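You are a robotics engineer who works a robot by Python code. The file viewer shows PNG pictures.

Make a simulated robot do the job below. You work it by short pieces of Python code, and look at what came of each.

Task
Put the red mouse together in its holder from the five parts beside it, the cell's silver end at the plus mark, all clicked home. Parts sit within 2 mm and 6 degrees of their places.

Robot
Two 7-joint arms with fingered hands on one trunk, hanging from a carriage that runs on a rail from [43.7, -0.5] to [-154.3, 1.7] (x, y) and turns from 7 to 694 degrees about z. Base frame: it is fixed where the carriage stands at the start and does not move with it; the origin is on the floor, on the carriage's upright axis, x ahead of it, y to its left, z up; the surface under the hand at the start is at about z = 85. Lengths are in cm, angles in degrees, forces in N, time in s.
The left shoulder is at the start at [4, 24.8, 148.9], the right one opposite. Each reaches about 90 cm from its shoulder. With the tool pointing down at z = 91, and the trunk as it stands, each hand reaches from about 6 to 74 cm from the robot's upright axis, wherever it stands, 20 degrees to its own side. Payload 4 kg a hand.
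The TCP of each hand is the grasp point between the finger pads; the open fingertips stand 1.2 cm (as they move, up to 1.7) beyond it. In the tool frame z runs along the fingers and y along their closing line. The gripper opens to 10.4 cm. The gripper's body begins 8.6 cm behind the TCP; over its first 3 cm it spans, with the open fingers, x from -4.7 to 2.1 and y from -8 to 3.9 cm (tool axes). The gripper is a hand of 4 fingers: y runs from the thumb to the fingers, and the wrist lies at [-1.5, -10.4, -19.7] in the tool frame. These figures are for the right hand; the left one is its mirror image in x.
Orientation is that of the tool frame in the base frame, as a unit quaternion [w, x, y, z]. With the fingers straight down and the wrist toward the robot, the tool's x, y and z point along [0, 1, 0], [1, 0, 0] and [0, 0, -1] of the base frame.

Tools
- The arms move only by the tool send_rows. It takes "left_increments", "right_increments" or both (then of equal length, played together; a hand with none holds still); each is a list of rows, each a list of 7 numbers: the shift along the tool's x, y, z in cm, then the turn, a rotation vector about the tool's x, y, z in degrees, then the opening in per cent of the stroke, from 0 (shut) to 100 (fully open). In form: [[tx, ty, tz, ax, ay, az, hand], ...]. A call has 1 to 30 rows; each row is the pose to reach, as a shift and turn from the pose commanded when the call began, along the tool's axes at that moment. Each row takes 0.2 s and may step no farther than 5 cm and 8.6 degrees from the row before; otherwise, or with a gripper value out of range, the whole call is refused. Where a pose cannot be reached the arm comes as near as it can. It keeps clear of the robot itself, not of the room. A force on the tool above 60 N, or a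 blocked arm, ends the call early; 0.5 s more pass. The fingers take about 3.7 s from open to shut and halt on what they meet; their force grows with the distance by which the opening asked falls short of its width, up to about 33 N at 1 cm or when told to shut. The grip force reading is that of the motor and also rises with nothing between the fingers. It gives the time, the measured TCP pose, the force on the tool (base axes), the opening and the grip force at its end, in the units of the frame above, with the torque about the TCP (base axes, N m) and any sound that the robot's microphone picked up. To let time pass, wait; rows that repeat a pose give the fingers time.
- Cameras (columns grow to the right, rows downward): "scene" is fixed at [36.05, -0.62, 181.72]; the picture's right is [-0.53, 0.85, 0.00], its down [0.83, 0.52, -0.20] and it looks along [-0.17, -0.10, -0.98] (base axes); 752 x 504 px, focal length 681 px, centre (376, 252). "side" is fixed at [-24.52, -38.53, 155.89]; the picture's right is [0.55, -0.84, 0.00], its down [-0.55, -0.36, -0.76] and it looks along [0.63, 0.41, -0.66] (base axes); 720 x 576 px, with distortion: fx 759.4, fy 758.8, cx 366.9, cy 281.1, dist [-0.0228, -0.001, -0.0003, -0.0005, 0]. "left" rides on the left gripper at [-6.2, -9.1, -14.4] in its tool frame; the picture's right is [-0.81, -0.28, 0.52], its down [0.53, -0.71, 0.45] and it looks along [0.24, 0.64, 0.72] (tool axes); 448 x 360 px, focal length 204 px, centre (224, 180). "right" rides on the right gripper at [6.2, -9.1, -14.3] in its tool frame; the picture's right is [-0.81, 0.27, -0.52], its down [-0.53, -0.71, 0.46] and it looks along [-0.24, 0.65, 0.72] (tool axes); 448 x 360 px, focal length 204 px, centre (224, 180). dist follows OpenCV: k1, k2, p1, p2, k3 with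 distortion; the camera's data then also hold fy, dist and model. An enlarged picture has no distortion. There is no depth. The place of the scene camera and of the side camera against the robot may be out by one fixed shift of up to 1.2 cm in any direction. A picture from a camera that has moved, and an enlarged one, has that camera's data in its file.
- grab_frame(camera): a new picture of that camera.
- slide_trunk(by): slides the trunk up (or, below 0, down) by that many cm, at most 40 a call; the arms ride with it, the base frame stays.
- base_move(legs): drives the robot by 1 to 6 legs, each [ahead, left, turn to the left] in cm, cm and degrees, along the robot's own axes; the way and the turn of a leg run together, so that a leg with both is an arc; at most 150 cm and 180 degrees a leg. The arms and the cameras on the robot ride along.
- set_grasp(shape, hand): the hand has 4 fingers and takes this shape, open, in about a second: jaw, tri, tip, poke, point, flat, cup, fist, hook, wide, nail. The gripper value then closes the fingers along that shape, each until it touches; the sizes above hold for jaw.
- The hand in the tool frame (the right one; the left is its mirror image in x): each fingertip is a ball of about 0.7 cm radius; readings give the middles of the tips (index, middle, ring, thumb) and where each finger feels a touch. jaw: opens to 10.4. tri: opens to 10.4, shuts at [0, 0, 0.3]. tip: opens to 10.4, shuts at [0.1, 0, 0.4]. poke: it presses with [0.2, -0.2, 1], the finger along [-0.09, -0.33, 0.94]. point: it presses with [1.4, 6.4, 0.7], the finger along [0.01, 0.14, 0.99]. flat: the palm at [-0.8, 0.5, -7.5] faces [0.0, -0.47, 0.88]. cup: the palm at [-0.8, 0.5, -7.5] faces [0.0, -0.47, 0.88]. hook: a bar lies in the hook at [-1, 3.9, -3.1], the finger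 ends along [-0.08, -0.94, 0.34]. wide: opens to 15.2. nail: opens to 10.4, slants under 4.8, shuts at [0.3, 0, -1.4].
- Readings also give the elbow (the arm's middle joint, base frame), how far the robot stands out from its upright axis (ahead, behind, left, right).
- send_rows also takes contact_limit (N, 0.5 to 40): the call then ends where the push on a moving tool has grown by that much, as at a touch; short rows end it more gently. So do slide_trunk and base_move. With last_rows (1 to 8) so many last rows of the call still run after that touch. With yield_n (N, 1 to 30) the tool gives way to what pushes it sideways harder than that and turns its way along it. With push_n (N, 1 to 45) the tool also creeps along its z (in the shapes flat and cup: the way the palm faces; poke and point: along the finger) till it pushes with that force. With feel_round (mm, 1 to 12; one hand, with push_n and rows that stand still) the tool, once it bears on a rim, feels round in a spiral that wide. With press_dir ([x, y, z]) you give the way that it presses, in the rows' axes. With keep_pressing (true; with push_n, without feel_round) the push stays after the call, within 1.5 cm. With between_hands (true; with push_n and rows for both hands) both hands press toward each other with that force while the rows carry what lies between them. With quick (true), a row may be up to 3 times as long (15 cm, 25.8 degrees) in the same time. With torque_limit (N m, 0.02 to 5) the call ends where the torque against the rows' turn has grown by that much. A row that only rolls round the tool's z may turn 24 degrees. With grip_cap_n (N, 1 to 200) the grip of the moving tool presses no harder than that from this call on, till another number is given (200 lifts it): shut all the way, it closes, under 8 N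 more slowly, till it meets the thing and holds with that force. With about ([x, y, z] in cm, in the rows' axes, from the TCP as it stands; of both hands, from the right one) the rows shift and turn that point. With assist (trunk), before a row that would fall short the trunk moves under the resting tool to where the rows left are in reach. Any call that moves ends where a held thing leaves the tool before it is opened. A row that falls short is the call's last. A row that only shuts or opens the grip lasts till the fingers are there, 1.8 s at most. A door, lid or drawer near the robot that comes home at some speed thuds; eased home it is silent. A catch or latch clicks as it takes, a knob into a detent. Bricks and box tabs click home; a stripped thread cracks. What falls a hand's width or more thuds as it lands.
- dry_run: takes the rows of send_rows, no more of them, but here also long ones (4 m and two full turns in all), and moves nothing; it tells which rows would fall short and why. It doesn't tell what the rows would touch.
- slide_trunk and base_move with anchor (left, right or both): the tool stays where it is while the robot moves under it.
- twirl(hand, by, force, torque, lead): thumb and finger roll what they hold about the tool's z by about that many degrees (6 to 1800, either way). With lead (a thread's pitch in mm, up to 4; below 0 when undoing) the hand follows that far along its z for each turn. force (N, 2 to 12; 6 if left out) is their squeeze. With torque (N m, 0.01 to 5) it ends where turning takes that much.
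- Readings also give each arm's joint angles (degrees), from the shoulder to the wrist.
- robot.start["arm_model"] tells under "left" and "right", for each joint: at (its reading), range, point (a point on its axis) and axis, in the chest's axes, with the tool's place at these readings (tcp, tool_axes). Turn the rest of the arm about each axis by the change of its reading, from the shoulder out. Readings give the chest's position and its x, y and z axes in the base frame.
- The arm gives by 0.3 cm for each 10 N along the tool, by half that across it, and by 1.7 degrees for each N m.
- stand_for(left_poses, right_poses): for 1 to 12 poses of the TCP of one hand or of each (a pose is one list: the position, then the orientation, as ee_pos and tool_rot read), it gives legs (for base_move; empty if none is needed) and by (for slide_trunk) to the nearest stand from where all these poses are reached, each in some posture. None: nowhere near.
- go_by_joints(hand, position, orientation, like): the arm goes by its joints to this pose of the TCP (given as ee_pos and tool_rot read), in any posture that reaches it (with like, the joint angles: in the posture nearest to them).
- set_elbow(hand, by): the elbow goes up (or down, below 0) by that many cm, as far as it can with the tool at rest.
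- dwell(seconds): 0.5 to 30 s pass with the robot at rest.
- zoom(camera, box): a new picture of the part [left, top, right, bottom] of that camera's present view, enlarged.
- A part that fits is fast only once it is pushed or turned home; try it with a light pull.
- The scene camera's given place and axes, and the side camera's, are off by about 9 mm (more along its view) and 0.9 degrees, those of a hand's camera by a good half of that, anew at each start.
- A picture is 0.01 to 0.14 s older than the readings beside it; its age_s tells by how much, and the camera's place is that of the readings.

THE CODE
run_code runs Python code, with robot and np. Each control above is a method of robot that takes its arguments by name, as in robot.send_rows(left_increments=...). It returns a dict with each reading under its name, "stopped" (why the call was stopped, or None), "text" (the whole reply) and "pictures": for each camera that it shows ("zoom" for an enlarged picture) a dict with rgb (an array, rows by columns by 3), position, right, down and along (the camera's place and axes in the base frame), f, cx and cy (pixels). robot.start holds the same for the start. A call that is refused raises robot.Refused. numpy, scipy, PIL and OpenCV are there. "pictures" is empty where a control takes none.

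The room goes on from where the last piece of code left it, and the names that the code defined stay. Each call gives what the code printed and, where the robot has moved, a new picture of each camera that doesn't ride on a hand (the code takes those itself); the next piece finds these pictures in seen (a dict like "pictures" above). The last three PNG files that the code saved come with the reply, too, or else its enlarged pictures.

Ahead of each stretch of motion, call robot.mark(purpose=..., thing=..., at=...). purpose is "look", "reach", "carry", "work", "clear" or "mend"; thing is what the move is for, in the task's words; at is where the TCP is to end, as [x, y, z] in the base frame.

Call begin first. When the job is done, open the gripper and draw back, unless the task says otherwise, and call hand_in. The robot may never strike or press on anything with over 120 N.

Request:
begin()

```text
The code runs in /workdir/runs/start0.
time: 0.0
left_ee_pos: [60.2, 2.09, 116.37]
left_tool_rot: [0.0, 0.707, 0.707, 0.001]
left_ft_force: [-0.5, 0.0, 0.6]
left_wrist_torque: [0.0, 0.02, -0.01]
left_width: 10.39
left_grip_force: 0.0
left_shape: jaw
left_fingertips: [[-0.63, 5.78, 0.29], [1.12, 5.87, 0.43], [2.77, 6.04, 0.01], [-0.02, -5.93, 0.2]]
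left_joint angles: [45.4, 13.8, -53.0, 90.3, 15.0, -84.5, 51.2]
left_elbow: [27.92, 30.22, 127.68]
right_ee_pos: [34.55, -30.17, 111.79]
right_tool_rot: [0.0, 0.707, 0.708, 0.0]
right_ft_force: [-0.6, -0.1, 0.2]
right_wrist_torque: [0.04, -0.04, 0.01]
right_width: 10.36
right_grip_force: 0.1
right_shape: jaw
right_fingertips: [[0.59, 5.81, 0.33], [-1.11, 5.93, 0.4], [-2.8, 5.91, 0.02], [-0.01, -5.92, 0.24]]
right_joint angles: [-42.9, 73.7, 6.2, 142.8, 19.0, -57.1, 62.5]
right_elbow: [0.45, -55.87, 140.5]
trunk travel left (down, up): [-61.1, 15.2]
robot x, y, heading: [0.11, 0.17, 0.2]
stands out: [67.8, 9.4, 37.8, 64.0]
chest position: [0.03, 0.01, 148.93]
chest axes: [[1.0, 0.0, 0.0], [0.0, 1.0, 0.0], [0.0, 0.0, 1.0]]
at 0 s; pictures: scene, side
```

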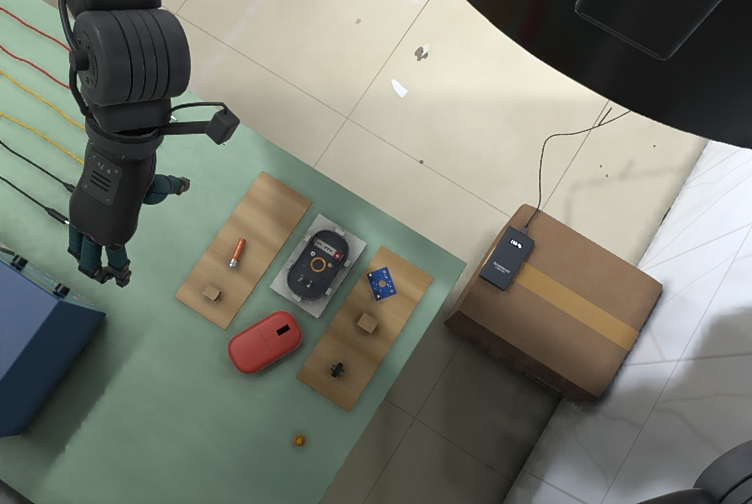

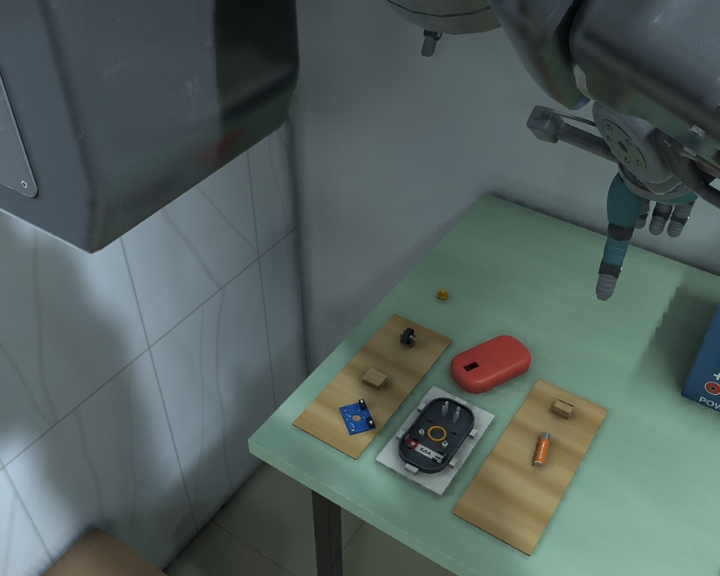

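```python
from PIL import Image
import os
print(robot.start.keys())
print(robot.start['arm_model'])
def sv(p,name,scale=1):
    im=Image.fromarray(np.asarray(p['rgb']).astype(np.uint8))
    if scale!=1: im=im.resize((int(im.width*scale),int(im.height*scale)),Image.LANCZOS)
    im.save(name)
z1=robot.zoom(camera='scene',box=[160,150,460,460])['pictures']['zoom']
z2=robot.zoom(camera='side',box=[280,270,620,570])['pictures']['zoom']
sv(z1,'a.png');sv(z2,'b.png')
print({k:v for k,v in z1.items() if k!='rgb'},z1['rgb'].shape)
print({k:v for k,v in robot.start['pictures']['side'].items() if k!='rgb'})
```

```text
dict_keys(['stopped', 'text', 'time', 'left_ee_pos', 'left_tool_rot', 'left_ft_force', 'left_wrist_torque', 'left_width', 'left_grip_force', 'left_shape', 'left_fingertips', 'left_joint angles', 'left_elbow', 'right_ee_pos', 'right_tool_rot', 'right_ft_force', 'right_wrist_torque', 'right_width', 'right_grip_force', 'right_shape', 'right_fingertips', 'right_joint angles', 'right_elbow', 'trunk travel left (down, up)', 'robot x, y, heading', 'stands out', 'chest position', 'chest axes', 'pictures', 'arm_model'])
{'left': {'at': [45.37, 13.75, -52.96, 90.27, 15.03, -84.54, 51.24], 'range': [[-66.0, 170.0], [-23.0, 147.0], [-147.0, 147.0], [2.0, 144.0], [-164.0, 164.0], [-115.0, 115.0], [-172.0, 172.0]], 'point': [[4.0, 17.65, 0.0], [4.0, 24.83, 0.0], [10.73, 27.14, -6.64], [28.15, 30.15, -21.23], [36.52, 22.14, -19.97], [49.79, 3.58, -12.83], [53.1, 3.58, -17.23]], 'axis': [[0.0, -1.0, 0.0], [0.7026, 0.0, 0.7116], [-0.6912, -0.2377, 0.6825], [-0.4589, -0.5852, -0.6686], [-0.555, 0.7764, -0.2986], [-0.6232, -0.6259, -0.469], [-0.6013, -0.0001, 0.799]], 'slides': [False, False, False, False, False, False, False], 'tcp': [60.22, 2.09, -32.56], 'tool_axes': [[0.0002, 1.0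, 0.0003], [1.0, -0.0002, -0.0006], [-0.0006, 0.0003, -1.0]]}, 'right': {'at': [-42.86, 73.74, 6.2, 142.83, 19.04, -57.14, 62.52], 'range': [[-66.0, 170.0], [-23.0, 147.0], [-147.0, 147.0], [2.0, 144.0], [-164.0, 164.0], [-115.0, 115.0], [-172.0, 172.0]], 'point': [[4.0, -17.65, 0.0], [4.0, -24.83, 0.0], [2.15, -34.17, -2.0], [0.28, -56.07, -8.51], [9.02, -49.53, -12.6], [24.19, -31.68, -17.36], [27.51, -31.67, -21.75]], 'axis': [[0.0, -1.0, 0.0], [-0.733, 0.0, 0.6802], [-0.1905, -0.96, -0.2053], [0.57, -0.2784, 0.773], [0.6347, 0.7466, -0.1991], [0.709, -0.4603, 0.5342], [0.6025, 0.0017, -0.7982]], 'slides': [False, False, False, False, False, False, False], 'tcp': [34.65, -30.15, -37.07], 'tool_axes': [[-0.0021, 1.0, 0.0005], [1.0, 0.0021, 0.0008], [0.0008, 0.0005, -1.0]]}}
{'position': array([ 36.05,  -0.62, 181.72]), 'right': array([-0.5252,  0.851 ,  0.    ]), 'down': array([ 0.8345,  0.5151, -0.1956]), 'along': array([-0.1665, -0.1027, -0.9807]), 'f': 1107.9, 'cx': 483.3, 'cy': 165.8, 'age_s': 0.028} (504, 752, 3)
{'position': array([-24.52, -38.53, 155.89]), 'right': array([ 0.5456, -0.838 ,  0.    ]), 'down': array([-0.549 , -0.3575, -0.7555]), 'along': array([ 0.6331,  0.4122, -0.6552]), 'f': 759.4, 'cx': 366.9, 'cy': 281.1, 'fy': 758.8, 'dist': array([-0.0228, -0.001 , -0.0003, -0.0005,  0.    ]), 'model': 'radial', 'age_s': 0.041}
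at 0 s; pictures: a.png, b.png
```

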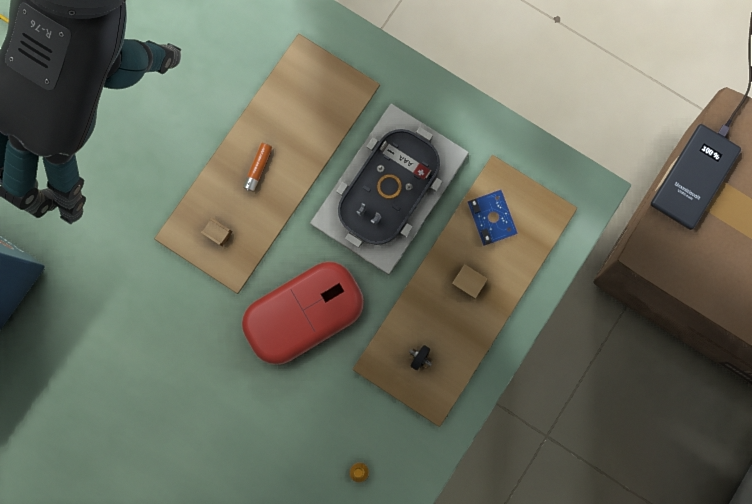

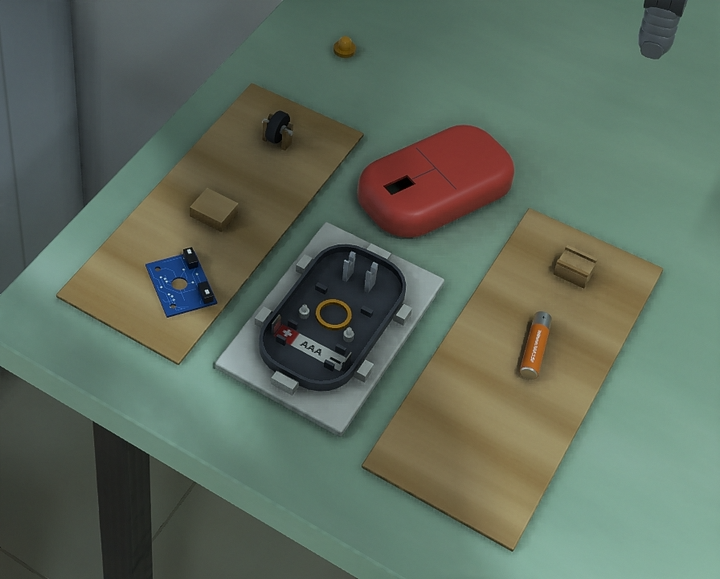

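```python
def Z(cam,cx,cy,w,name=None):
    W,H={'scene':(752,504),'side':(720,576),'left':(448,360),'right':(448,360)}[cam]
    h=w*H/W
    p=robot.zoom(camera=cam,box=[cx-w/2,cy-h/2,cx+w/2,cy+h/2])['pictures']['zoom']
    if name: sv(p,name)
    return p
zb_s=Z('scene',318,266,150); sv(zb_s,'a.png',1.6)
zb_d=Z('side',436,436,120); sv(zb_d,'b.png',1.6)
print(zb_s['rgb'].shape,zb_d['rgb'].shape)
```

```text
(504, 752, 3) (579, 720, 3)
at 0 s; pictures: a.png, b.png
```

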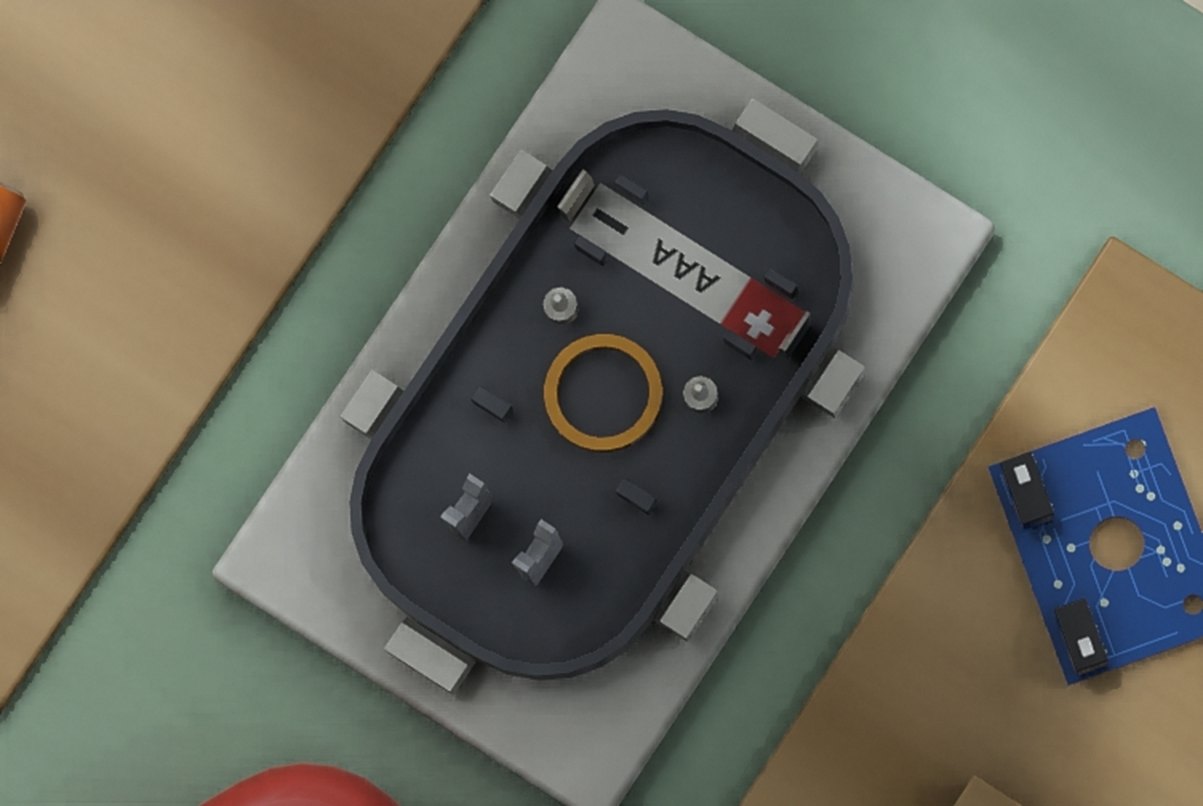

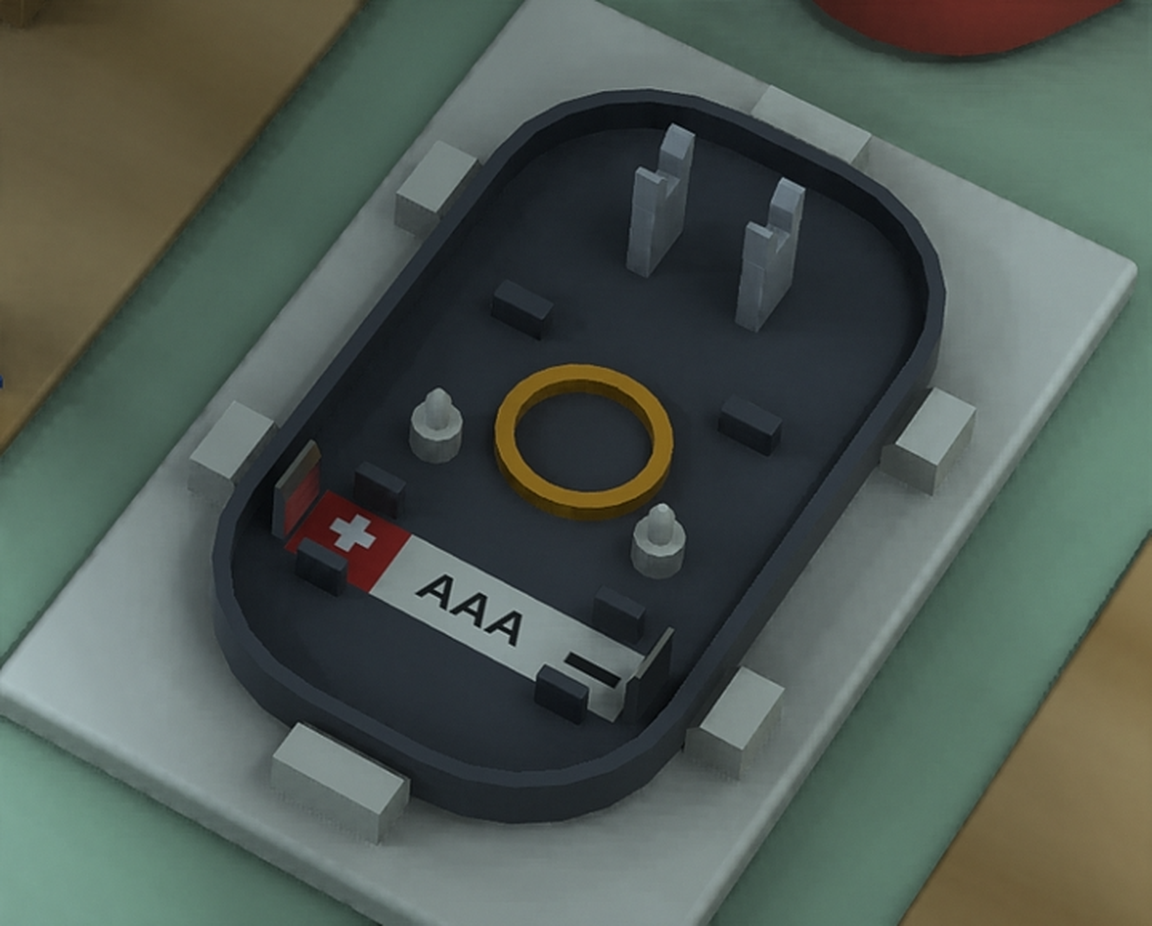

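```python
items={'lens':((299.5,440),(442,294)),'wheel':((337,370),(408,337)),'pcb':((381,283),(357,417)),'cell':((237,253),(541,449)),'shell':((265,343),(490,363)),'blk1':((367,323),(375,378)),'blk2':((211,293),(562,408))}
ZP={}
def mosaic(ims,name,cols=2):
    ims=[Image.fromarray(np.asarray(i).astype(np.uint8)) if not isinstance(i,Image.Image) else i for i in ims]
    w=max(i.width for i in ims);h=max(i.height for i in ims)
    rows=(len(ims)+cols-1)//cols
    M=Image.new('RGB',(w*cols,h*rows))
    for k,i in enumerate(ims): M.paste(i,((k%cols)*w,(k//cols)*h))
    M.save(name)
for k,(a,b) in items.items():
    w=125 if k=='shell' else 62
    ZP[k]=(Z('scene',*a,w),Z('side',*b,w))
mosaic([p['rgb'] for k in ['lens','wheel'] for p in ZP[k]],'a.png')
mosaic([p['rgb'] for k in ['pcb','cell'] for p in ZP[k]],'b.png')
mosaic([p['rgb'] for k in ['shell','blk2'] for p in ZP[k]],'c.png')
for k in ZP: print(k,[(p['f'],p['cx'],p['cy'],p['rgb'].shape) for p in ZP[k]])
```

```text
lens [(8255.8, 1302.8, -2025.7, (504, 752, 3)), (8815.4, -512.2, 139.5, (579, 720, 3))]
wheel [(8255.8, 848.5, -1177.6, (504, 752, 3)), (8815.4, -117.5, -360.6, (579, 720, 3))]
pcb [(8255.8, 315.4, -123.6, (504, 752, 3)), (8803.7, 474.8, -1289.3, (579, 720, 3))]
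cell [(8255.8, 2060.0, 239.9, (504, 752, 3)), (8745.3, -1651.1, -1651.7, (579, 720, 3))]
shell [(4098.4, 1043.6, -295.3, (504, 752, 3)), (4358.2, -348.0, -182.2, (579, 720, 3))]
blk1 [(8255.8, 485.0, -608.2, (504, 752, 3)), (8815.4, 265.6, -837.0, (579, 720, 3))]
blk2 [(8255.8, 2375.0, -244.7, (504, 752, 3)), (8745.3, -1893.7, -1177.6, (579, 720, 3))]
at 0 s; pictures: a.png, b.png, c.png
```

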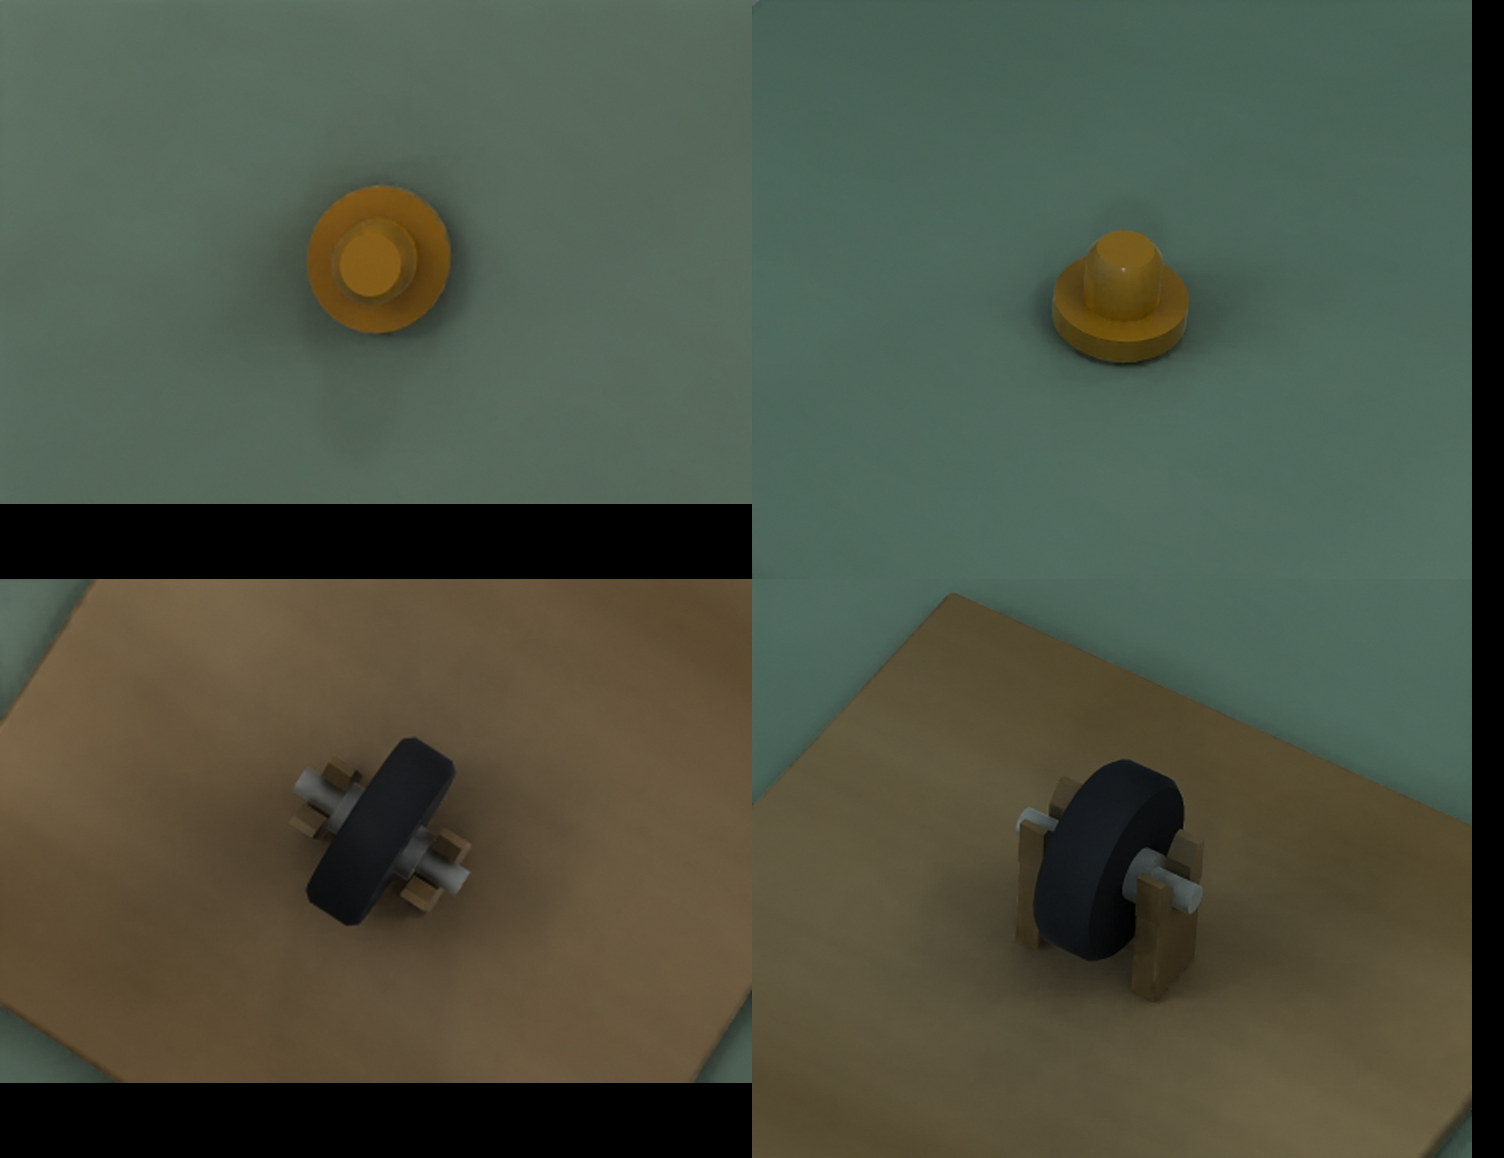

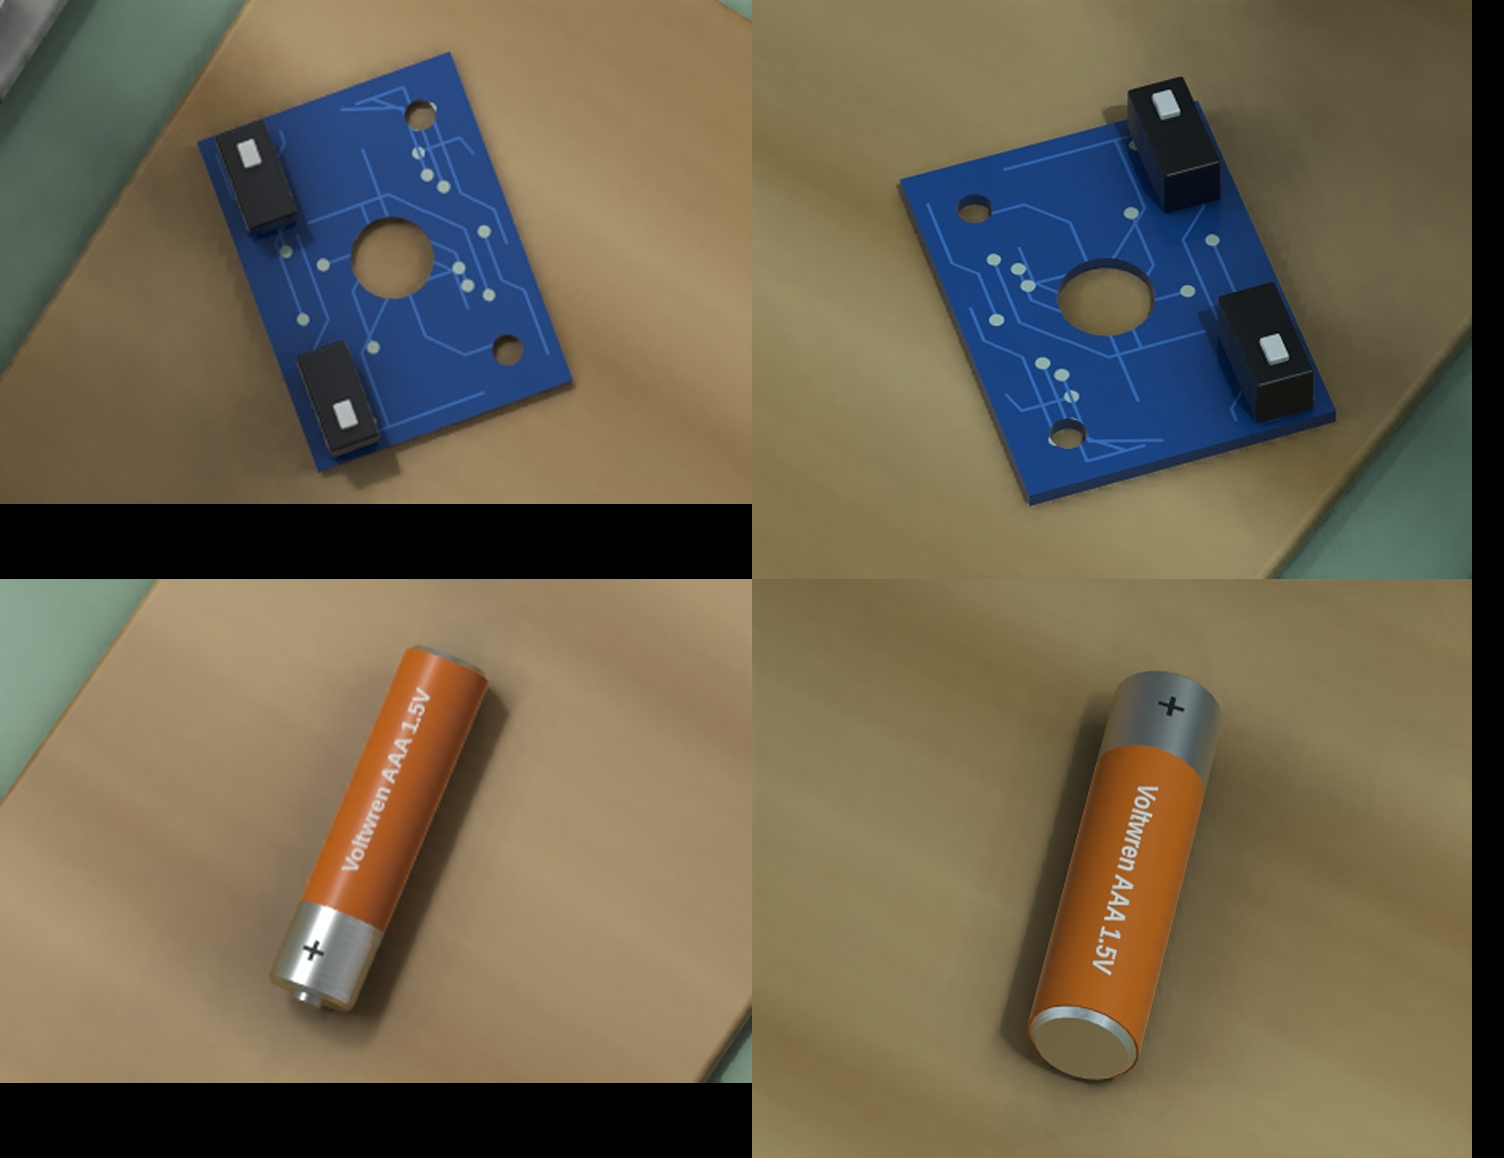

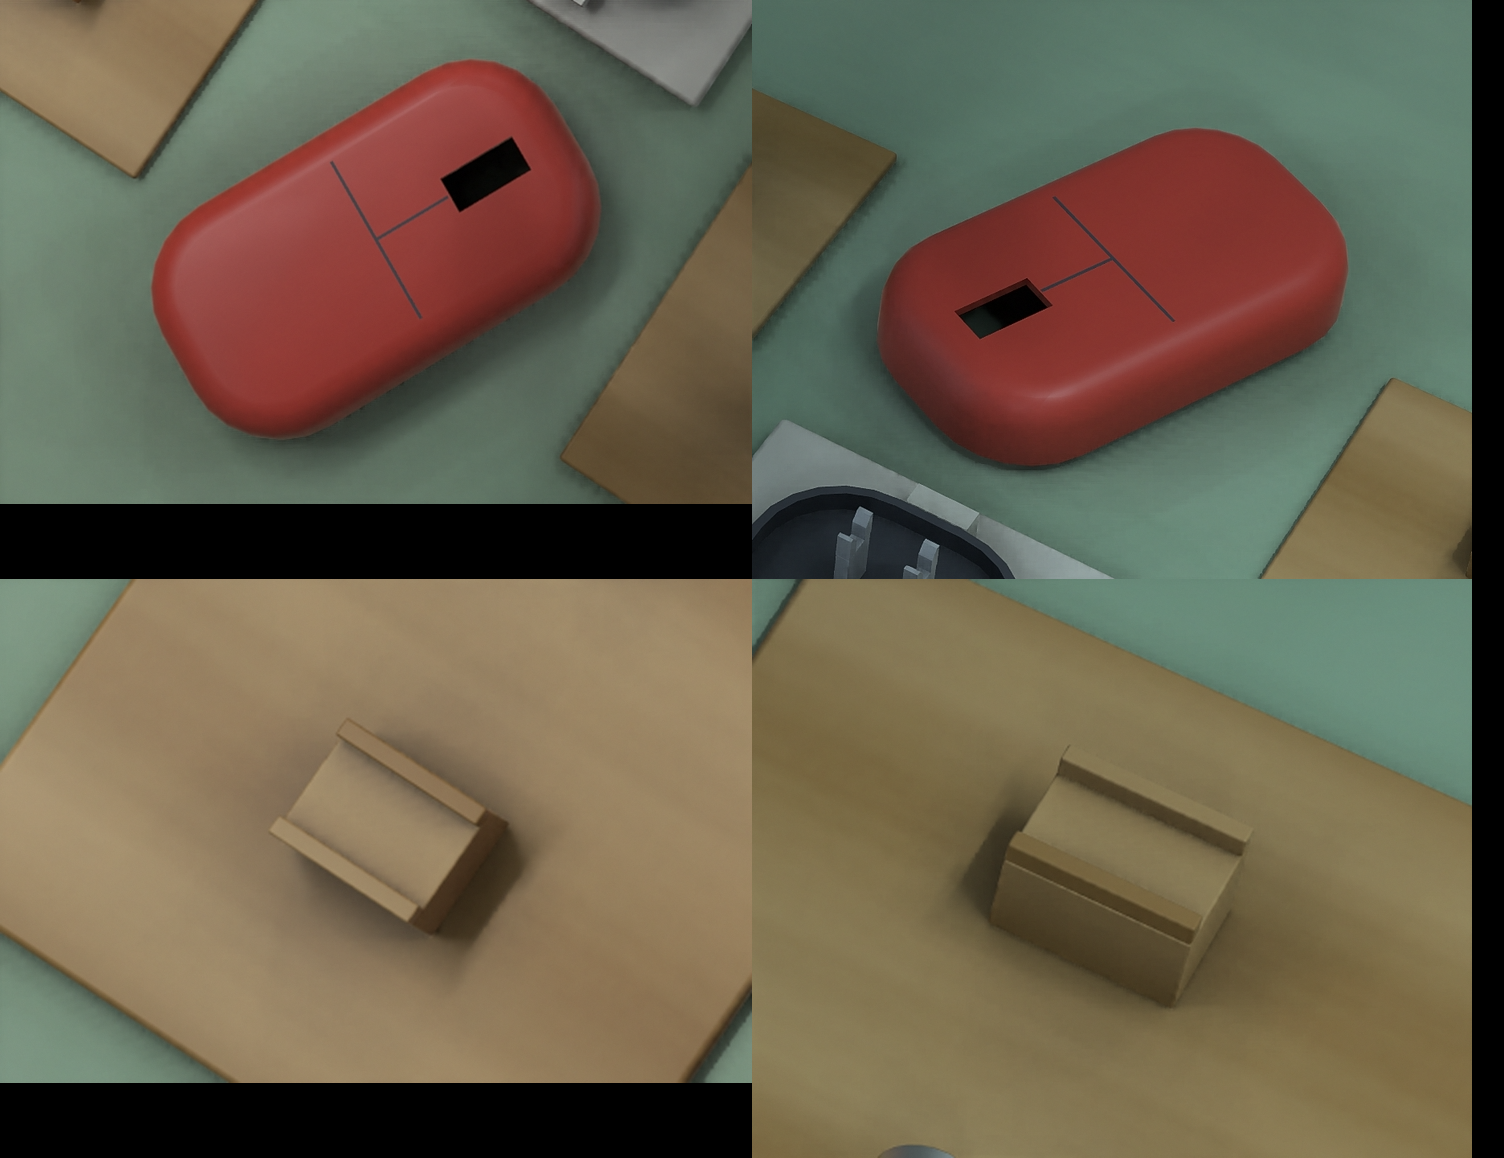

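```python
L0=robot.grab_frame(camera='left');R0=robot.grab_frame(camera='right')
print(L0['text'])
pl=L0['pictures']['left'];pr=R0['pictures']['right']
sv(pl,'a.png',2.5);sv(pr,'b.png',2.5)
for p in (pl,pr): print({k:v for k,v in p.items() if k!='rgb'})
```

```text
taken
{'position': array([ 51.06,  -4.11, 130.68]), 'right': array([-0.2754, -0.8112, -0.516 ]), 'down': array([-0.7127,  0.5324, -0.4567]), 'along': array([ 0.6452,  0.242 , -0.7247]), 'f': 204.1, 'cx': 224.0, 'cy': 180.0, 'age_s': 0.046}
{'position': array([ 25.61, -23.83, 126.13]), 'right': array([ 0.2767, -0.8098,  0.5174]), 'down': array([-0.7102, -0.535 , -0.4575]), 'along': array([ 0.6473, -0.2408, -0.7232]), 'f': 204.1, 'cx': 224.0, 'cy': 180.0, 'age_s': 0.033}
at 0 s; pictures: a.png, b.png
```

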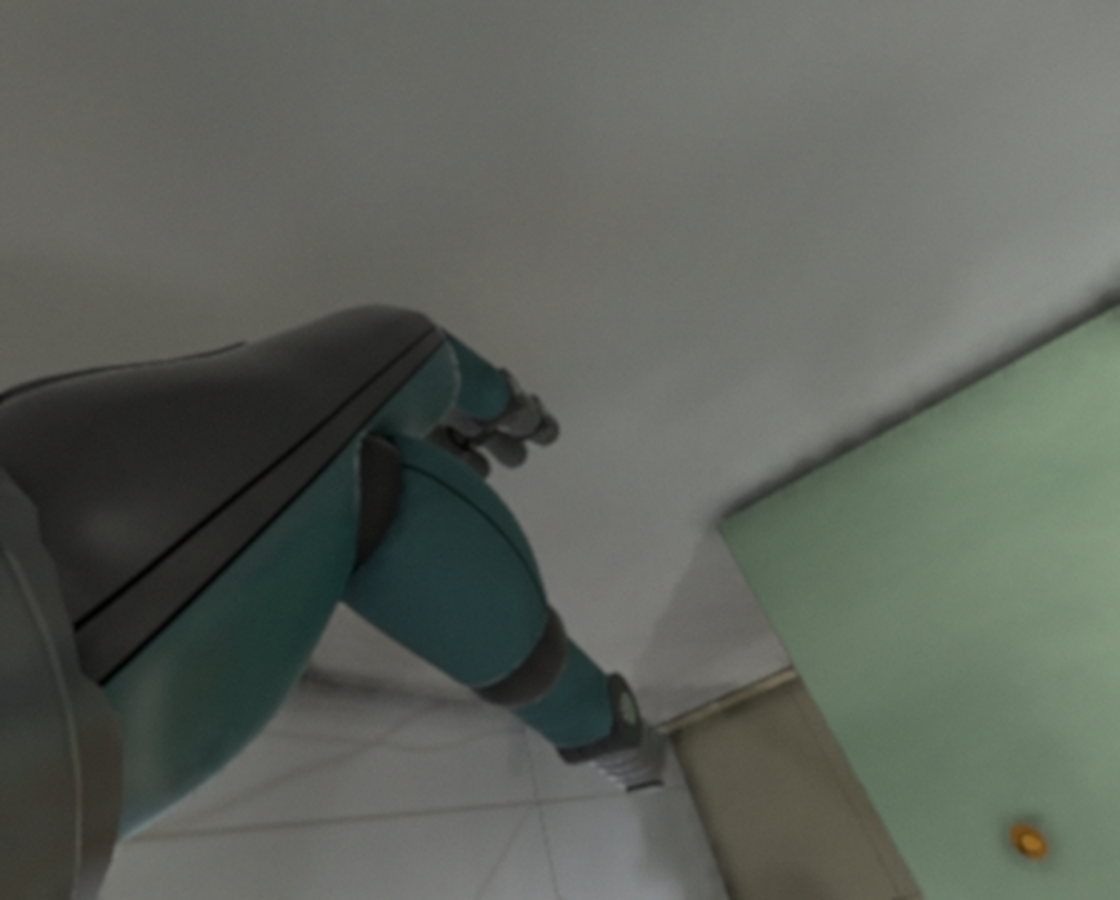

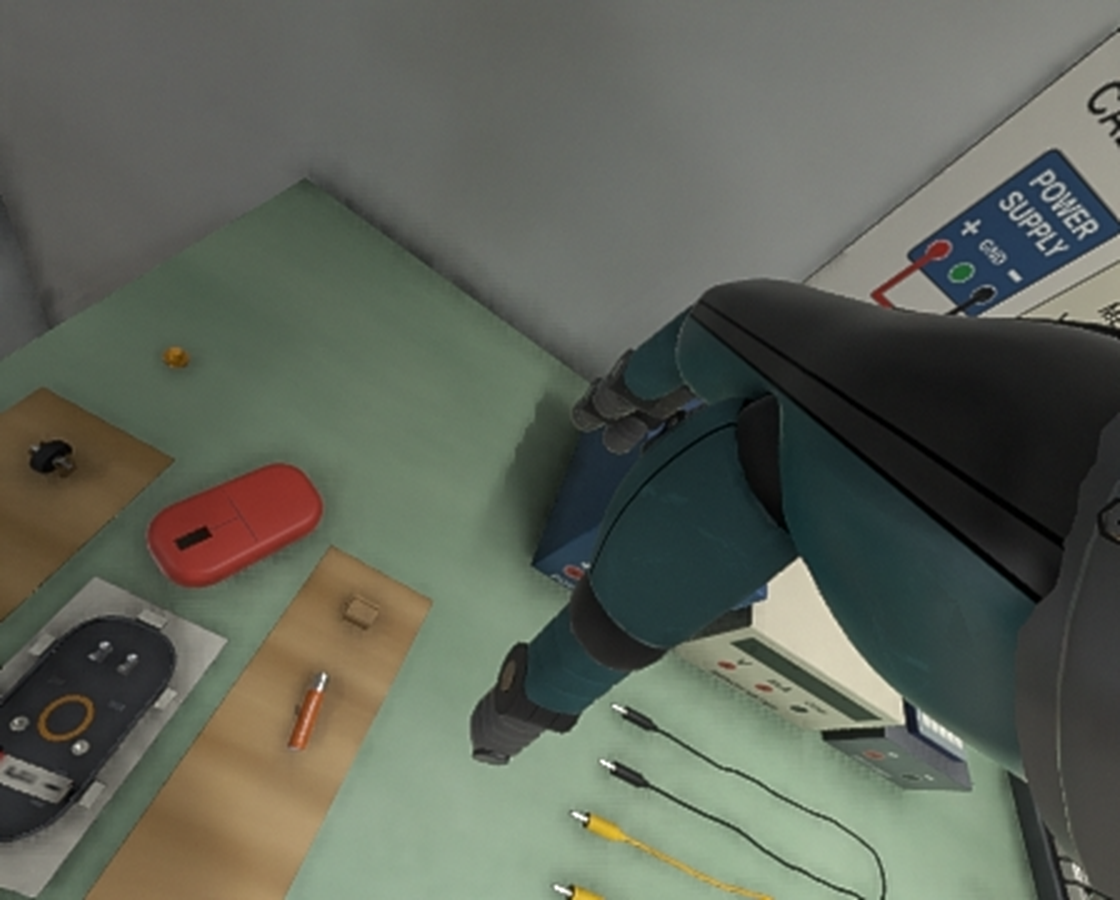

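```python
from scipy.spatial.transform import Rotation as Rot
from scipy.optimize import least_squares
import cv2
np.set_printoptions(precision=3,suppress=True,linewidth=160)
def camR(p):
    R=np.array([p['right'],p['down'],p['along']],float).T
    U,_,Vt=np.linalg.svd(R); return U@Vt
def ray0(p,u,v):
    d=camR(p)@np.array([(u-p['cx'])/p['f'],(v-p['cy'])/p.get('fy',p['f']),1.]); return np.array(p['position'],float),d/np.linalg.norm(d)
def tri(rays):
    A=np.zeros((3,3));b=np.zeros(3)
    for o,d in rays:
        M=np.eye(3)-np.outer(d,d);A+=M;b+=M@o
    x=np.linalg.solve(A,b)
    return x,[np.linalg.norm(np.cross(x-o,d)) for o,d in rays]
F={ # name: (scene pic,u,v),(side pic,u,v)
'ring':((zb_s,603/1.6,392/1.6),(zb_d,584/1.6,435/1.6)),
'postM':((zb_s,560/1.6,302/1.6),(zb_d,662/1.6,506/1.6)),
'postP':((zb_s,700/1.6,392/1.6),(zb_d,438/1.6,391/1.6)),
'plus':((zb_s,759.5/1.6,324/1.6),(zb_d,352.5/1.6,533/1.6)),
'minus':((zb_s,610/1.6,220/1.6),(zb_d,592/1.6,670/1.6)),
'lens_top':((ZP['lens'][0],370,265),(ZP['lens'][1],1125.5-752,250)),
'pcb_h1':((ZP['pcb'][0],420,115),(ZP['pcb'][1],1068-752,434)),
'pcb_h2':((ZP['pcb'][0],508,350),(ZP['pcb'][1],974.5-752,208.5)),
'pcb_c':((ZP['pcb'][0],392.5,257.5),(ZP['pcb'][1],1106-752,297)),
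'pcb_k1':((ZP['pcb'][0],450,52),(ZP['pcb'][1],1030-752,496)),
'pcb_k2':((ZP['pcb'][0],572,380),(ZP['pcb'][1],900-752,180)),
'pcb_k3':((ZP['pcb'][0],197,143),(ZP['pcb'][1],1336-752,411)),
'sw1':((ZP['pcb'][0],249,153),(ZP['pcb'][1],1274-752,348)),
'sw2':((ZP['pcb'][0],345,414),(ZP['pcb'][1],1166-752,103)),
'cell+':((ZP['cell'][0],313,950-579),(ZP['cell'][1],1171-752,706-579)),
'shT':((ZP['shell'][0],376.5,239),(ZP['shell'][1],1113-752,259)),
'shL1':((ZP['shell'][0],331.5,162),(ZP['shell'][1],1174-752,321)),
'shL2':((ZP['shell'][0],421,318),(ZP['shell'][1],1054-752,198)),
'shS1':((ZP['shell'][0],441,179),(ZP['shell'][1],1052.5-752,305)),
'shS2':((ZP['shell'][0],512.5,137),(ZP['shell'][1],980-752,339)),
'shS3':((ZP['shell'][0],531,170),(ZP['shell'][1],955-752,312)),
'shS4':((ZP['shell'][0],459.5,212.5),(ZP['shell'][1],1027-752,278.5)),
'axleR':((ZP['wheel'][0],301,781-579),(ZP['wheel'][1],1195-752,899-579)),
}
for k,ob in F.items():
    x,e=tri([ray0(*o) for o in ob]);print(k,x,np.round(e[0]*2,2))
```

```text
ring [ 25.421 -16.218  86.05 ] 1.11
postM [ 24.546 -17.662  86.687] 1.04
postP [ 24.586 -14.657  86.686] 1.1
plus [ 22.869 -14.546  85.774] 1.12
minus [ 22.69  -17.852  85.792] 1.09
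lens_top [47.169 -5.204 86.332] 1.33
pcb_h1 [21.145 -7.64  85.309] 1.23
pcb_h2 [22.985 -5.276 85.354] 1.26
pcb_c [22.772 -7.017 85.342] 1.24
pcb_k1 [20.311 -7.739 85.291] 1.22
pcb_k2 [22.883 -4.439 85.354] 1.29
pcb_k3 [22.836 -9.716 85.321] 1.2
sw1 [22.704 -9.064 86.006] 1.2
sw2 [24.728 -6.466 86.052] 1.25
cell+ [ 31.748 -26.795  86.327] 0.98
shT [ 38.388 -16.477  87.201] 1.12
shL1 [ 37.474 -18.343  87.184] 1.09
shL2 [ 39.337 -14.608  87.209] 1.16
shS1 [ 36.468 -15.983  87.192] 1.1
shS2 [ 34.794 -15.122  87.143] 1.1
shS3 [ 35.197 -14.333  87.147] 1.13
shS4 [ 36.876 -15.188  87.186] 1.13
axleR [36.453 -6.934 86.745] 1.25
at 0 s; pictures: none, as the robot has not moved
```

```python
f1=Z('side',645,245,120); f2=Z('scene',135,235,190); f3=Z('right',225,220,224)
sv(f1,'a.png',1.5);sv(f2,'b.png',1.5);sv(f3,'c.png',2)
print(f3['rgb'].shape,{k:v for k,v in f3.items() if k!='rgb'})
```

```text
(360, 448, 3) {'position': array([ 25.61, -23.83, 126.13]), 'right': array([ 0.277, -0.81 ,  0.517]), 'down': array([-0.71 , -0.535, -0.458]), 'along': array([ 0.647, -0.241, -0.723]), 'f': 408.2, 'cx': 222.0, 'cy': 100.0, 'age_s': 0.033}
at 0 s; pictures: a.png, b.png, c.png
```

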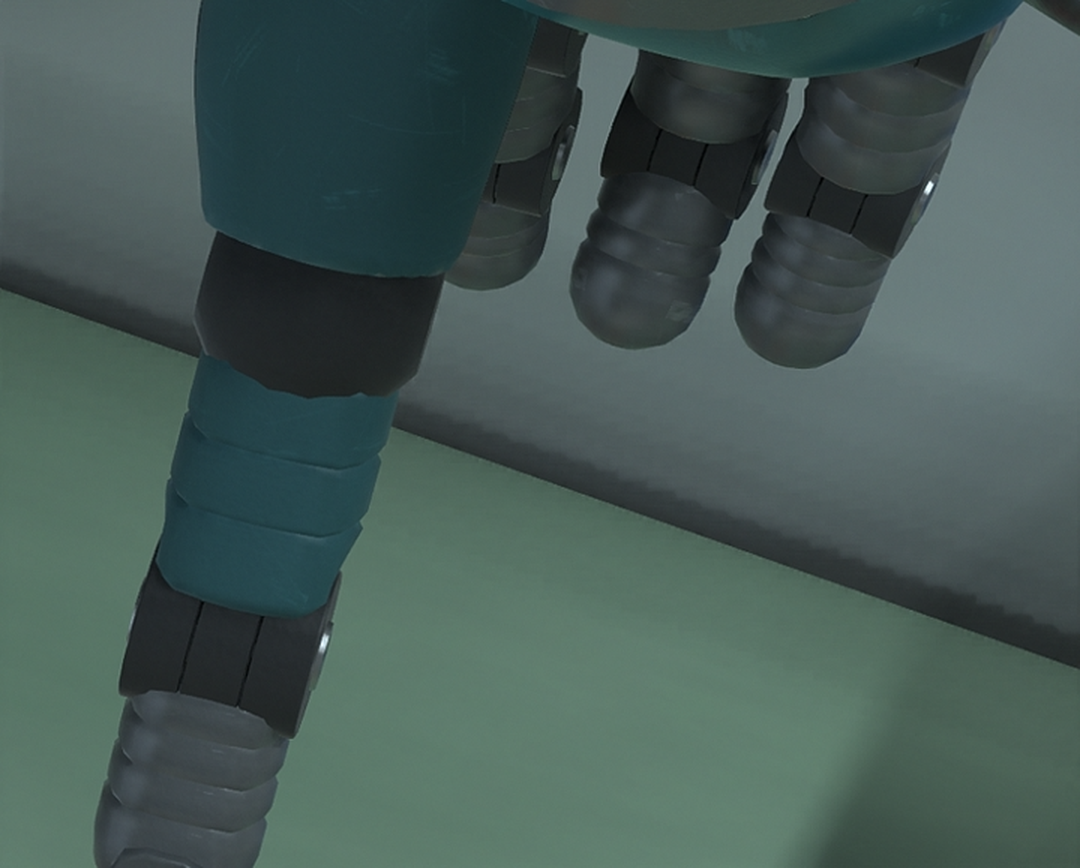

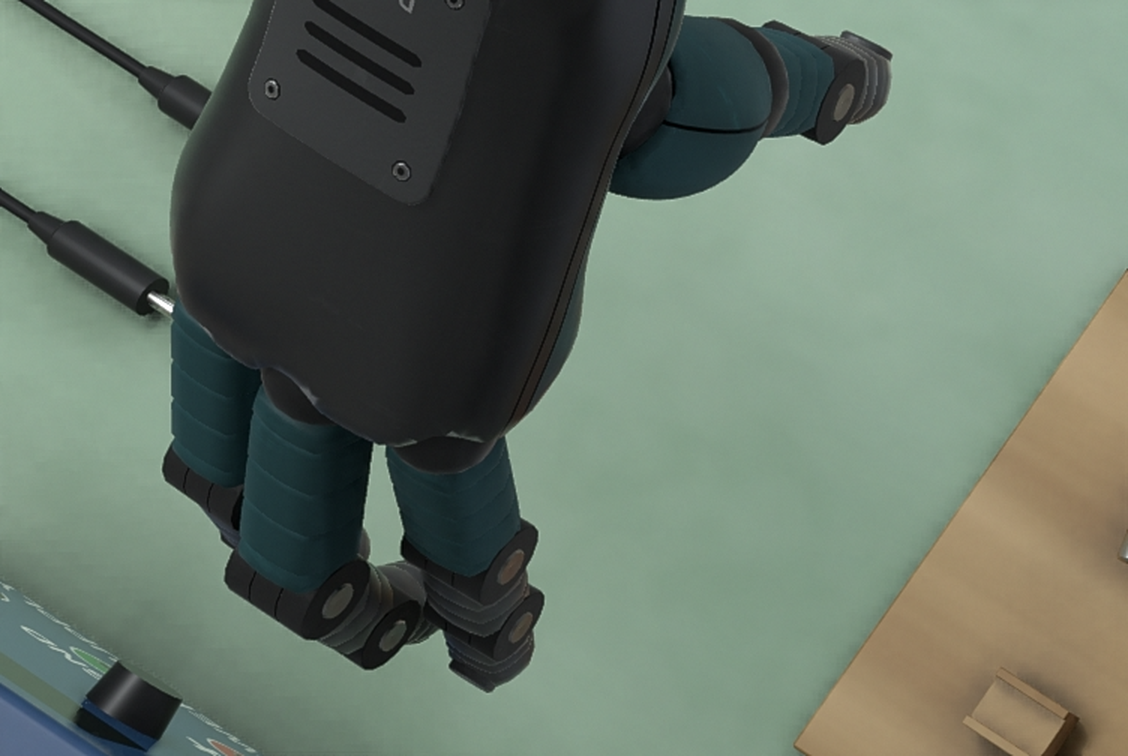

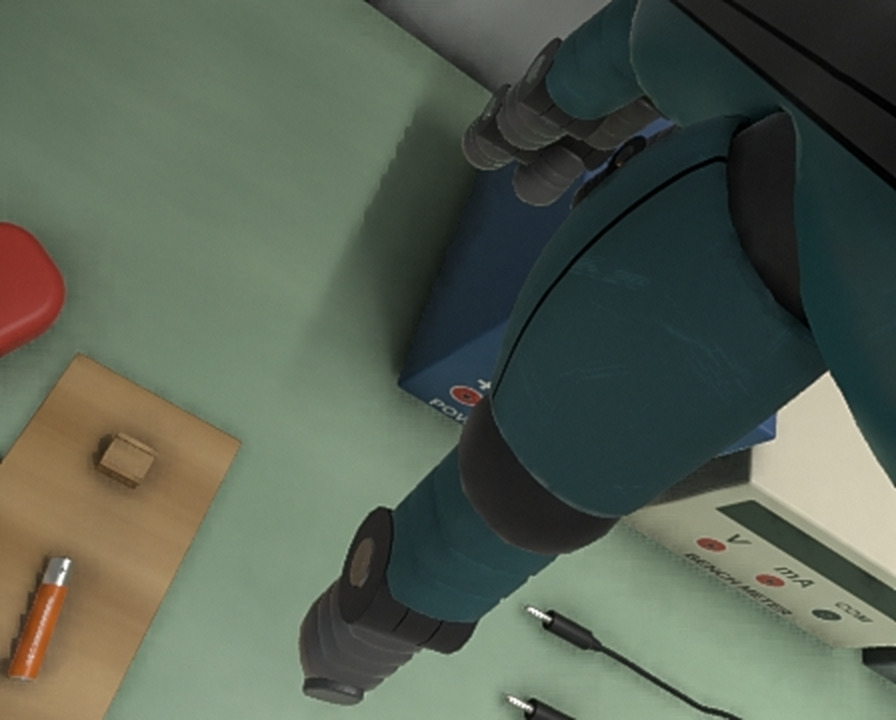

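```python
r_base=Z('right',38,285,75); r_shell=Z('right',94,210,75); r_cell=Z('right',135,270,75); r_lens=Z('right',45,165,75)
mosaic([Image.fromarray(p['rgb']).resize((896,720),Image.LANCZOS) for p in (r_base,r_shell,r_cell,r_lens)],'a.png')
l_lens=Z('left',410,330,74); s_th=Z('side',606,280,60); s_lth=Z('side',430,45,60); 
mosaic([Image.fromarray(l_lens['rgb']).resize((896,720),Image.LANCZOS),s_th['rgb'],s_lth['rgb']],'b.png')
AM=robot.start['arm_model']
def fk(h,q,chest=np.array([0,0,148.93]),all_=False):
    m=AM[h];R=np.eye(3);t=np.zeros(3);pts=[]
    for i in range(7):
        p=np.array(m['point'][i]);a=np.array(m['axis'][i]);a/=np.linalg.norm(a)
        pts.append(R@p+t+chest)
        Ri=Rot.from_rotvec(a*np.radians(q[i]-m['at'][i])).as_matrix()
        t=t+R@(p-Ri@p);R=R@Ri
    P=R@np.array(m['tcp'])+t+chest;Rt=R@np.array(m['tool_axes']).T
    return (P,Rt,pts) if all_ else (P,Rt)
RD=np.array([[0,1,0],[1,0,0],[0,0,-1.]]).T
def Ryaw(y): return Rot.from_euler('z',y,degrees=True).as_matrix()@RD
def ik(h,P,R,q0,chest=np.array([0,0,148.93])):
    rg=np.array(AM[h]['range']);q0=np.clip(q0,rg[:,0]+.01,rg[:,1]-.01)
    def f(q):
        p,r=fk(h,q,chest);return np.r_[p-P,30*Rot.from_matrix(r@R.T).as_rotvec(),0.002*(q-q0)]
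    s=least_squares(f,q0,bounds=(rg[:,0],rg[:,1]));return s.x,np.linalg.norm(s.fun[:6])
for h in ('right','left'):
    for P in ([25.4,-16.2,87],[38.7,-16.7,87]):
        for sgn in (1,-1):
            q=np.array(AM[h]['at'])
            for y in range(0,200,15):
                q,e=ik(h,np.array(P),Ryaw(sgn*y),q)
                if y%45==0 or e>.1: print(h,P,sgn*y,q.round(0),round(e,2),fk(h,q,all_=True)[2][3].round(0))
                if e>.1:break
```

```text
right [25.4, -16.2, 87] 0 [-31.  27. -33. 109. -31. -44.  60.] 0.0 [ -9. -38. 122.]
right [25.4, -16.2, 87] 45 [ -6.  52. -59. 108.   1. -25.  30.] 0.0 [  3. -49. 127.]
right [25.4, -16.2, 87] 90 [  44.   53. -110.  100.   82.  -14.  -54.] 0.01 [ 18. -49. 133.]
right [25.4, -16.2, 87] 135 [  47.   44. -106.   91.   99.  -46. -102.] 0.0 [ 22. -45. 131.]
right [25.4, -16.2, 87] 180 [  54.   31. -114.   86.   93.  -67. -126.] 0.0 [ 27. -39. 131.]
right [25.4, -16.2, 87] 0 [-31.  27. -33. 109. -31. -44.  60.] 0.0 [ -9. -38. 122.]
right [25.4, -16.2, 87] -45 [-34.   3. -26. 104. -51. -65.  87.] 0.0 [-12. -25. 120.]
right [25.4, -16.2, 87] -90 [-27. -16. -16.  95. -58. -85. 112.] 0.0 [ -7. -15. 120.]
right [25.4, -16.2, 87] -135 [ -15.  -23.   -4.   87.  -48. -102.  141.] 0.0 [ -1. -12. 119.]
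right [25.4, -16.2, 87] -180 [  -8.  -23.    9.   86.  -26. -112.  172.] 0.76 [  3. -13. 119.]
right [38.7, -16.7, 87] 0 [-11.  24. -34.  98. -14. -47.  49.] 0.0 [  1. -37. 119.]
right [38.7, -16.7, 87] 45 [ 15.  46. -64.  93.  31. -25.   9.] 0.0 [ 12. -46. 126.]
right [38.7, -16.7, 87] 90 [ 29.  43. -72.  80.  92. -40. -77.] 0.0 [ 17. -45. 127.]
right [38.7, -16.7, 87] 135 [  39.   31.  -78.   65.   95.  -69. -115.] 0.0 [ 23. -39. 127.]
right [38.7, -16.7, 87] 180 [  46.   20.  -89.   56.   86.  -86. -144.] 0.0 [ 27. -33. 127.]
right [38.7, -16.7, 87] 0 [-11.  24. -34.  98. -14. -47.  49.] 0.0 [  1. -37. 119.]
right [38.7, -16.7, 87] -45 [-12.   3. -25.  91. -40. -69.  81.] 0.0 [ -0. -25. 117.]
right [38.7, -16.7, 87] -90 [ -3. -13. -14.  77. -49. -90. 111.] 0.0 [  5. -17. 117.]
right [38.7, -16.7, 87] -135 [  11.  -21.    4.   62.  -45. -102.  142.] 0.0 [ 13. -13. 120.]
right [38.7, -16.7, 87] -180 [  20.  -23.   25.   57.  -35. -107.  172.] 0.73 [ 17. -13. 121.]
left [25.4, -16.2, 87] 0 [ 14.  -6. -89.  70. -24. -76.  95.] 0.0 [ 12.  19. 118.]
left [25.4, -16.2, 87] 45 [ 17. -23. -89.  46. -11. -94. 132.] 0.1 [ 12.   9. 121.]
left [25.4, -16.2, 87] 0 [ 14.  -6. -89.  70. -24. -76.  95.] 0.0 [ 12.  19. 118.]
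left [25.4, -16.2, 87] -45 [  28.    6. -100.   81.   -7.  -51.   64.] 0.0 [ 19.  25. 120.]
left [25.4, -16.2, 87] -90 [  57.   -3. -129.   76.   32.  -17.   36.] 0.0 [ 30.  21. 130.]
left [25.4, -16.2, 87] -135 [  48.   -6. -111.   57.  102.  -44.  -83.] 0.0 [ 27.  18. 127.]
left [25.4, -16.2, 87] -180 [  37.  -23.  -90.   30.   77.  -79. -126.] 0.8 [ 21.   9. 126.]
left [38.7, -16.7, 87] 0 [ 24. -12. -80.  54. -17. -64.  87.] 0.0 [ 17.  15. 121.]
left [38.7, -16.7, 87] 30 [ 30. -23. -90.  38.  -3. -77. 116.] 0.76 [ 19.   9. 124.]
left [38.7, -16.7, 87] 0 [ 24. -12. -80.  54. -17. -64.  87.] 0.0 [ 17.  15. 121.]
left [38.7, -16.7, 87] -45 [ 35.   0. -92.  64.   9. -38.  49.] 0.0 [ 23.  22. 122.]
left [38.7, -16.7, 87] -90 [ 45.  -3. -99.  51.  84. -28. -45.] 0.0 [ 27.  20. 126.]
left [38.7, -16.7, 87] -135 [  45.  -23.  -90.   14.  102.  -61. -111.] 1.69 [ 24.   9. 129.]
at 0 s; pictures: a.png, b.png
```

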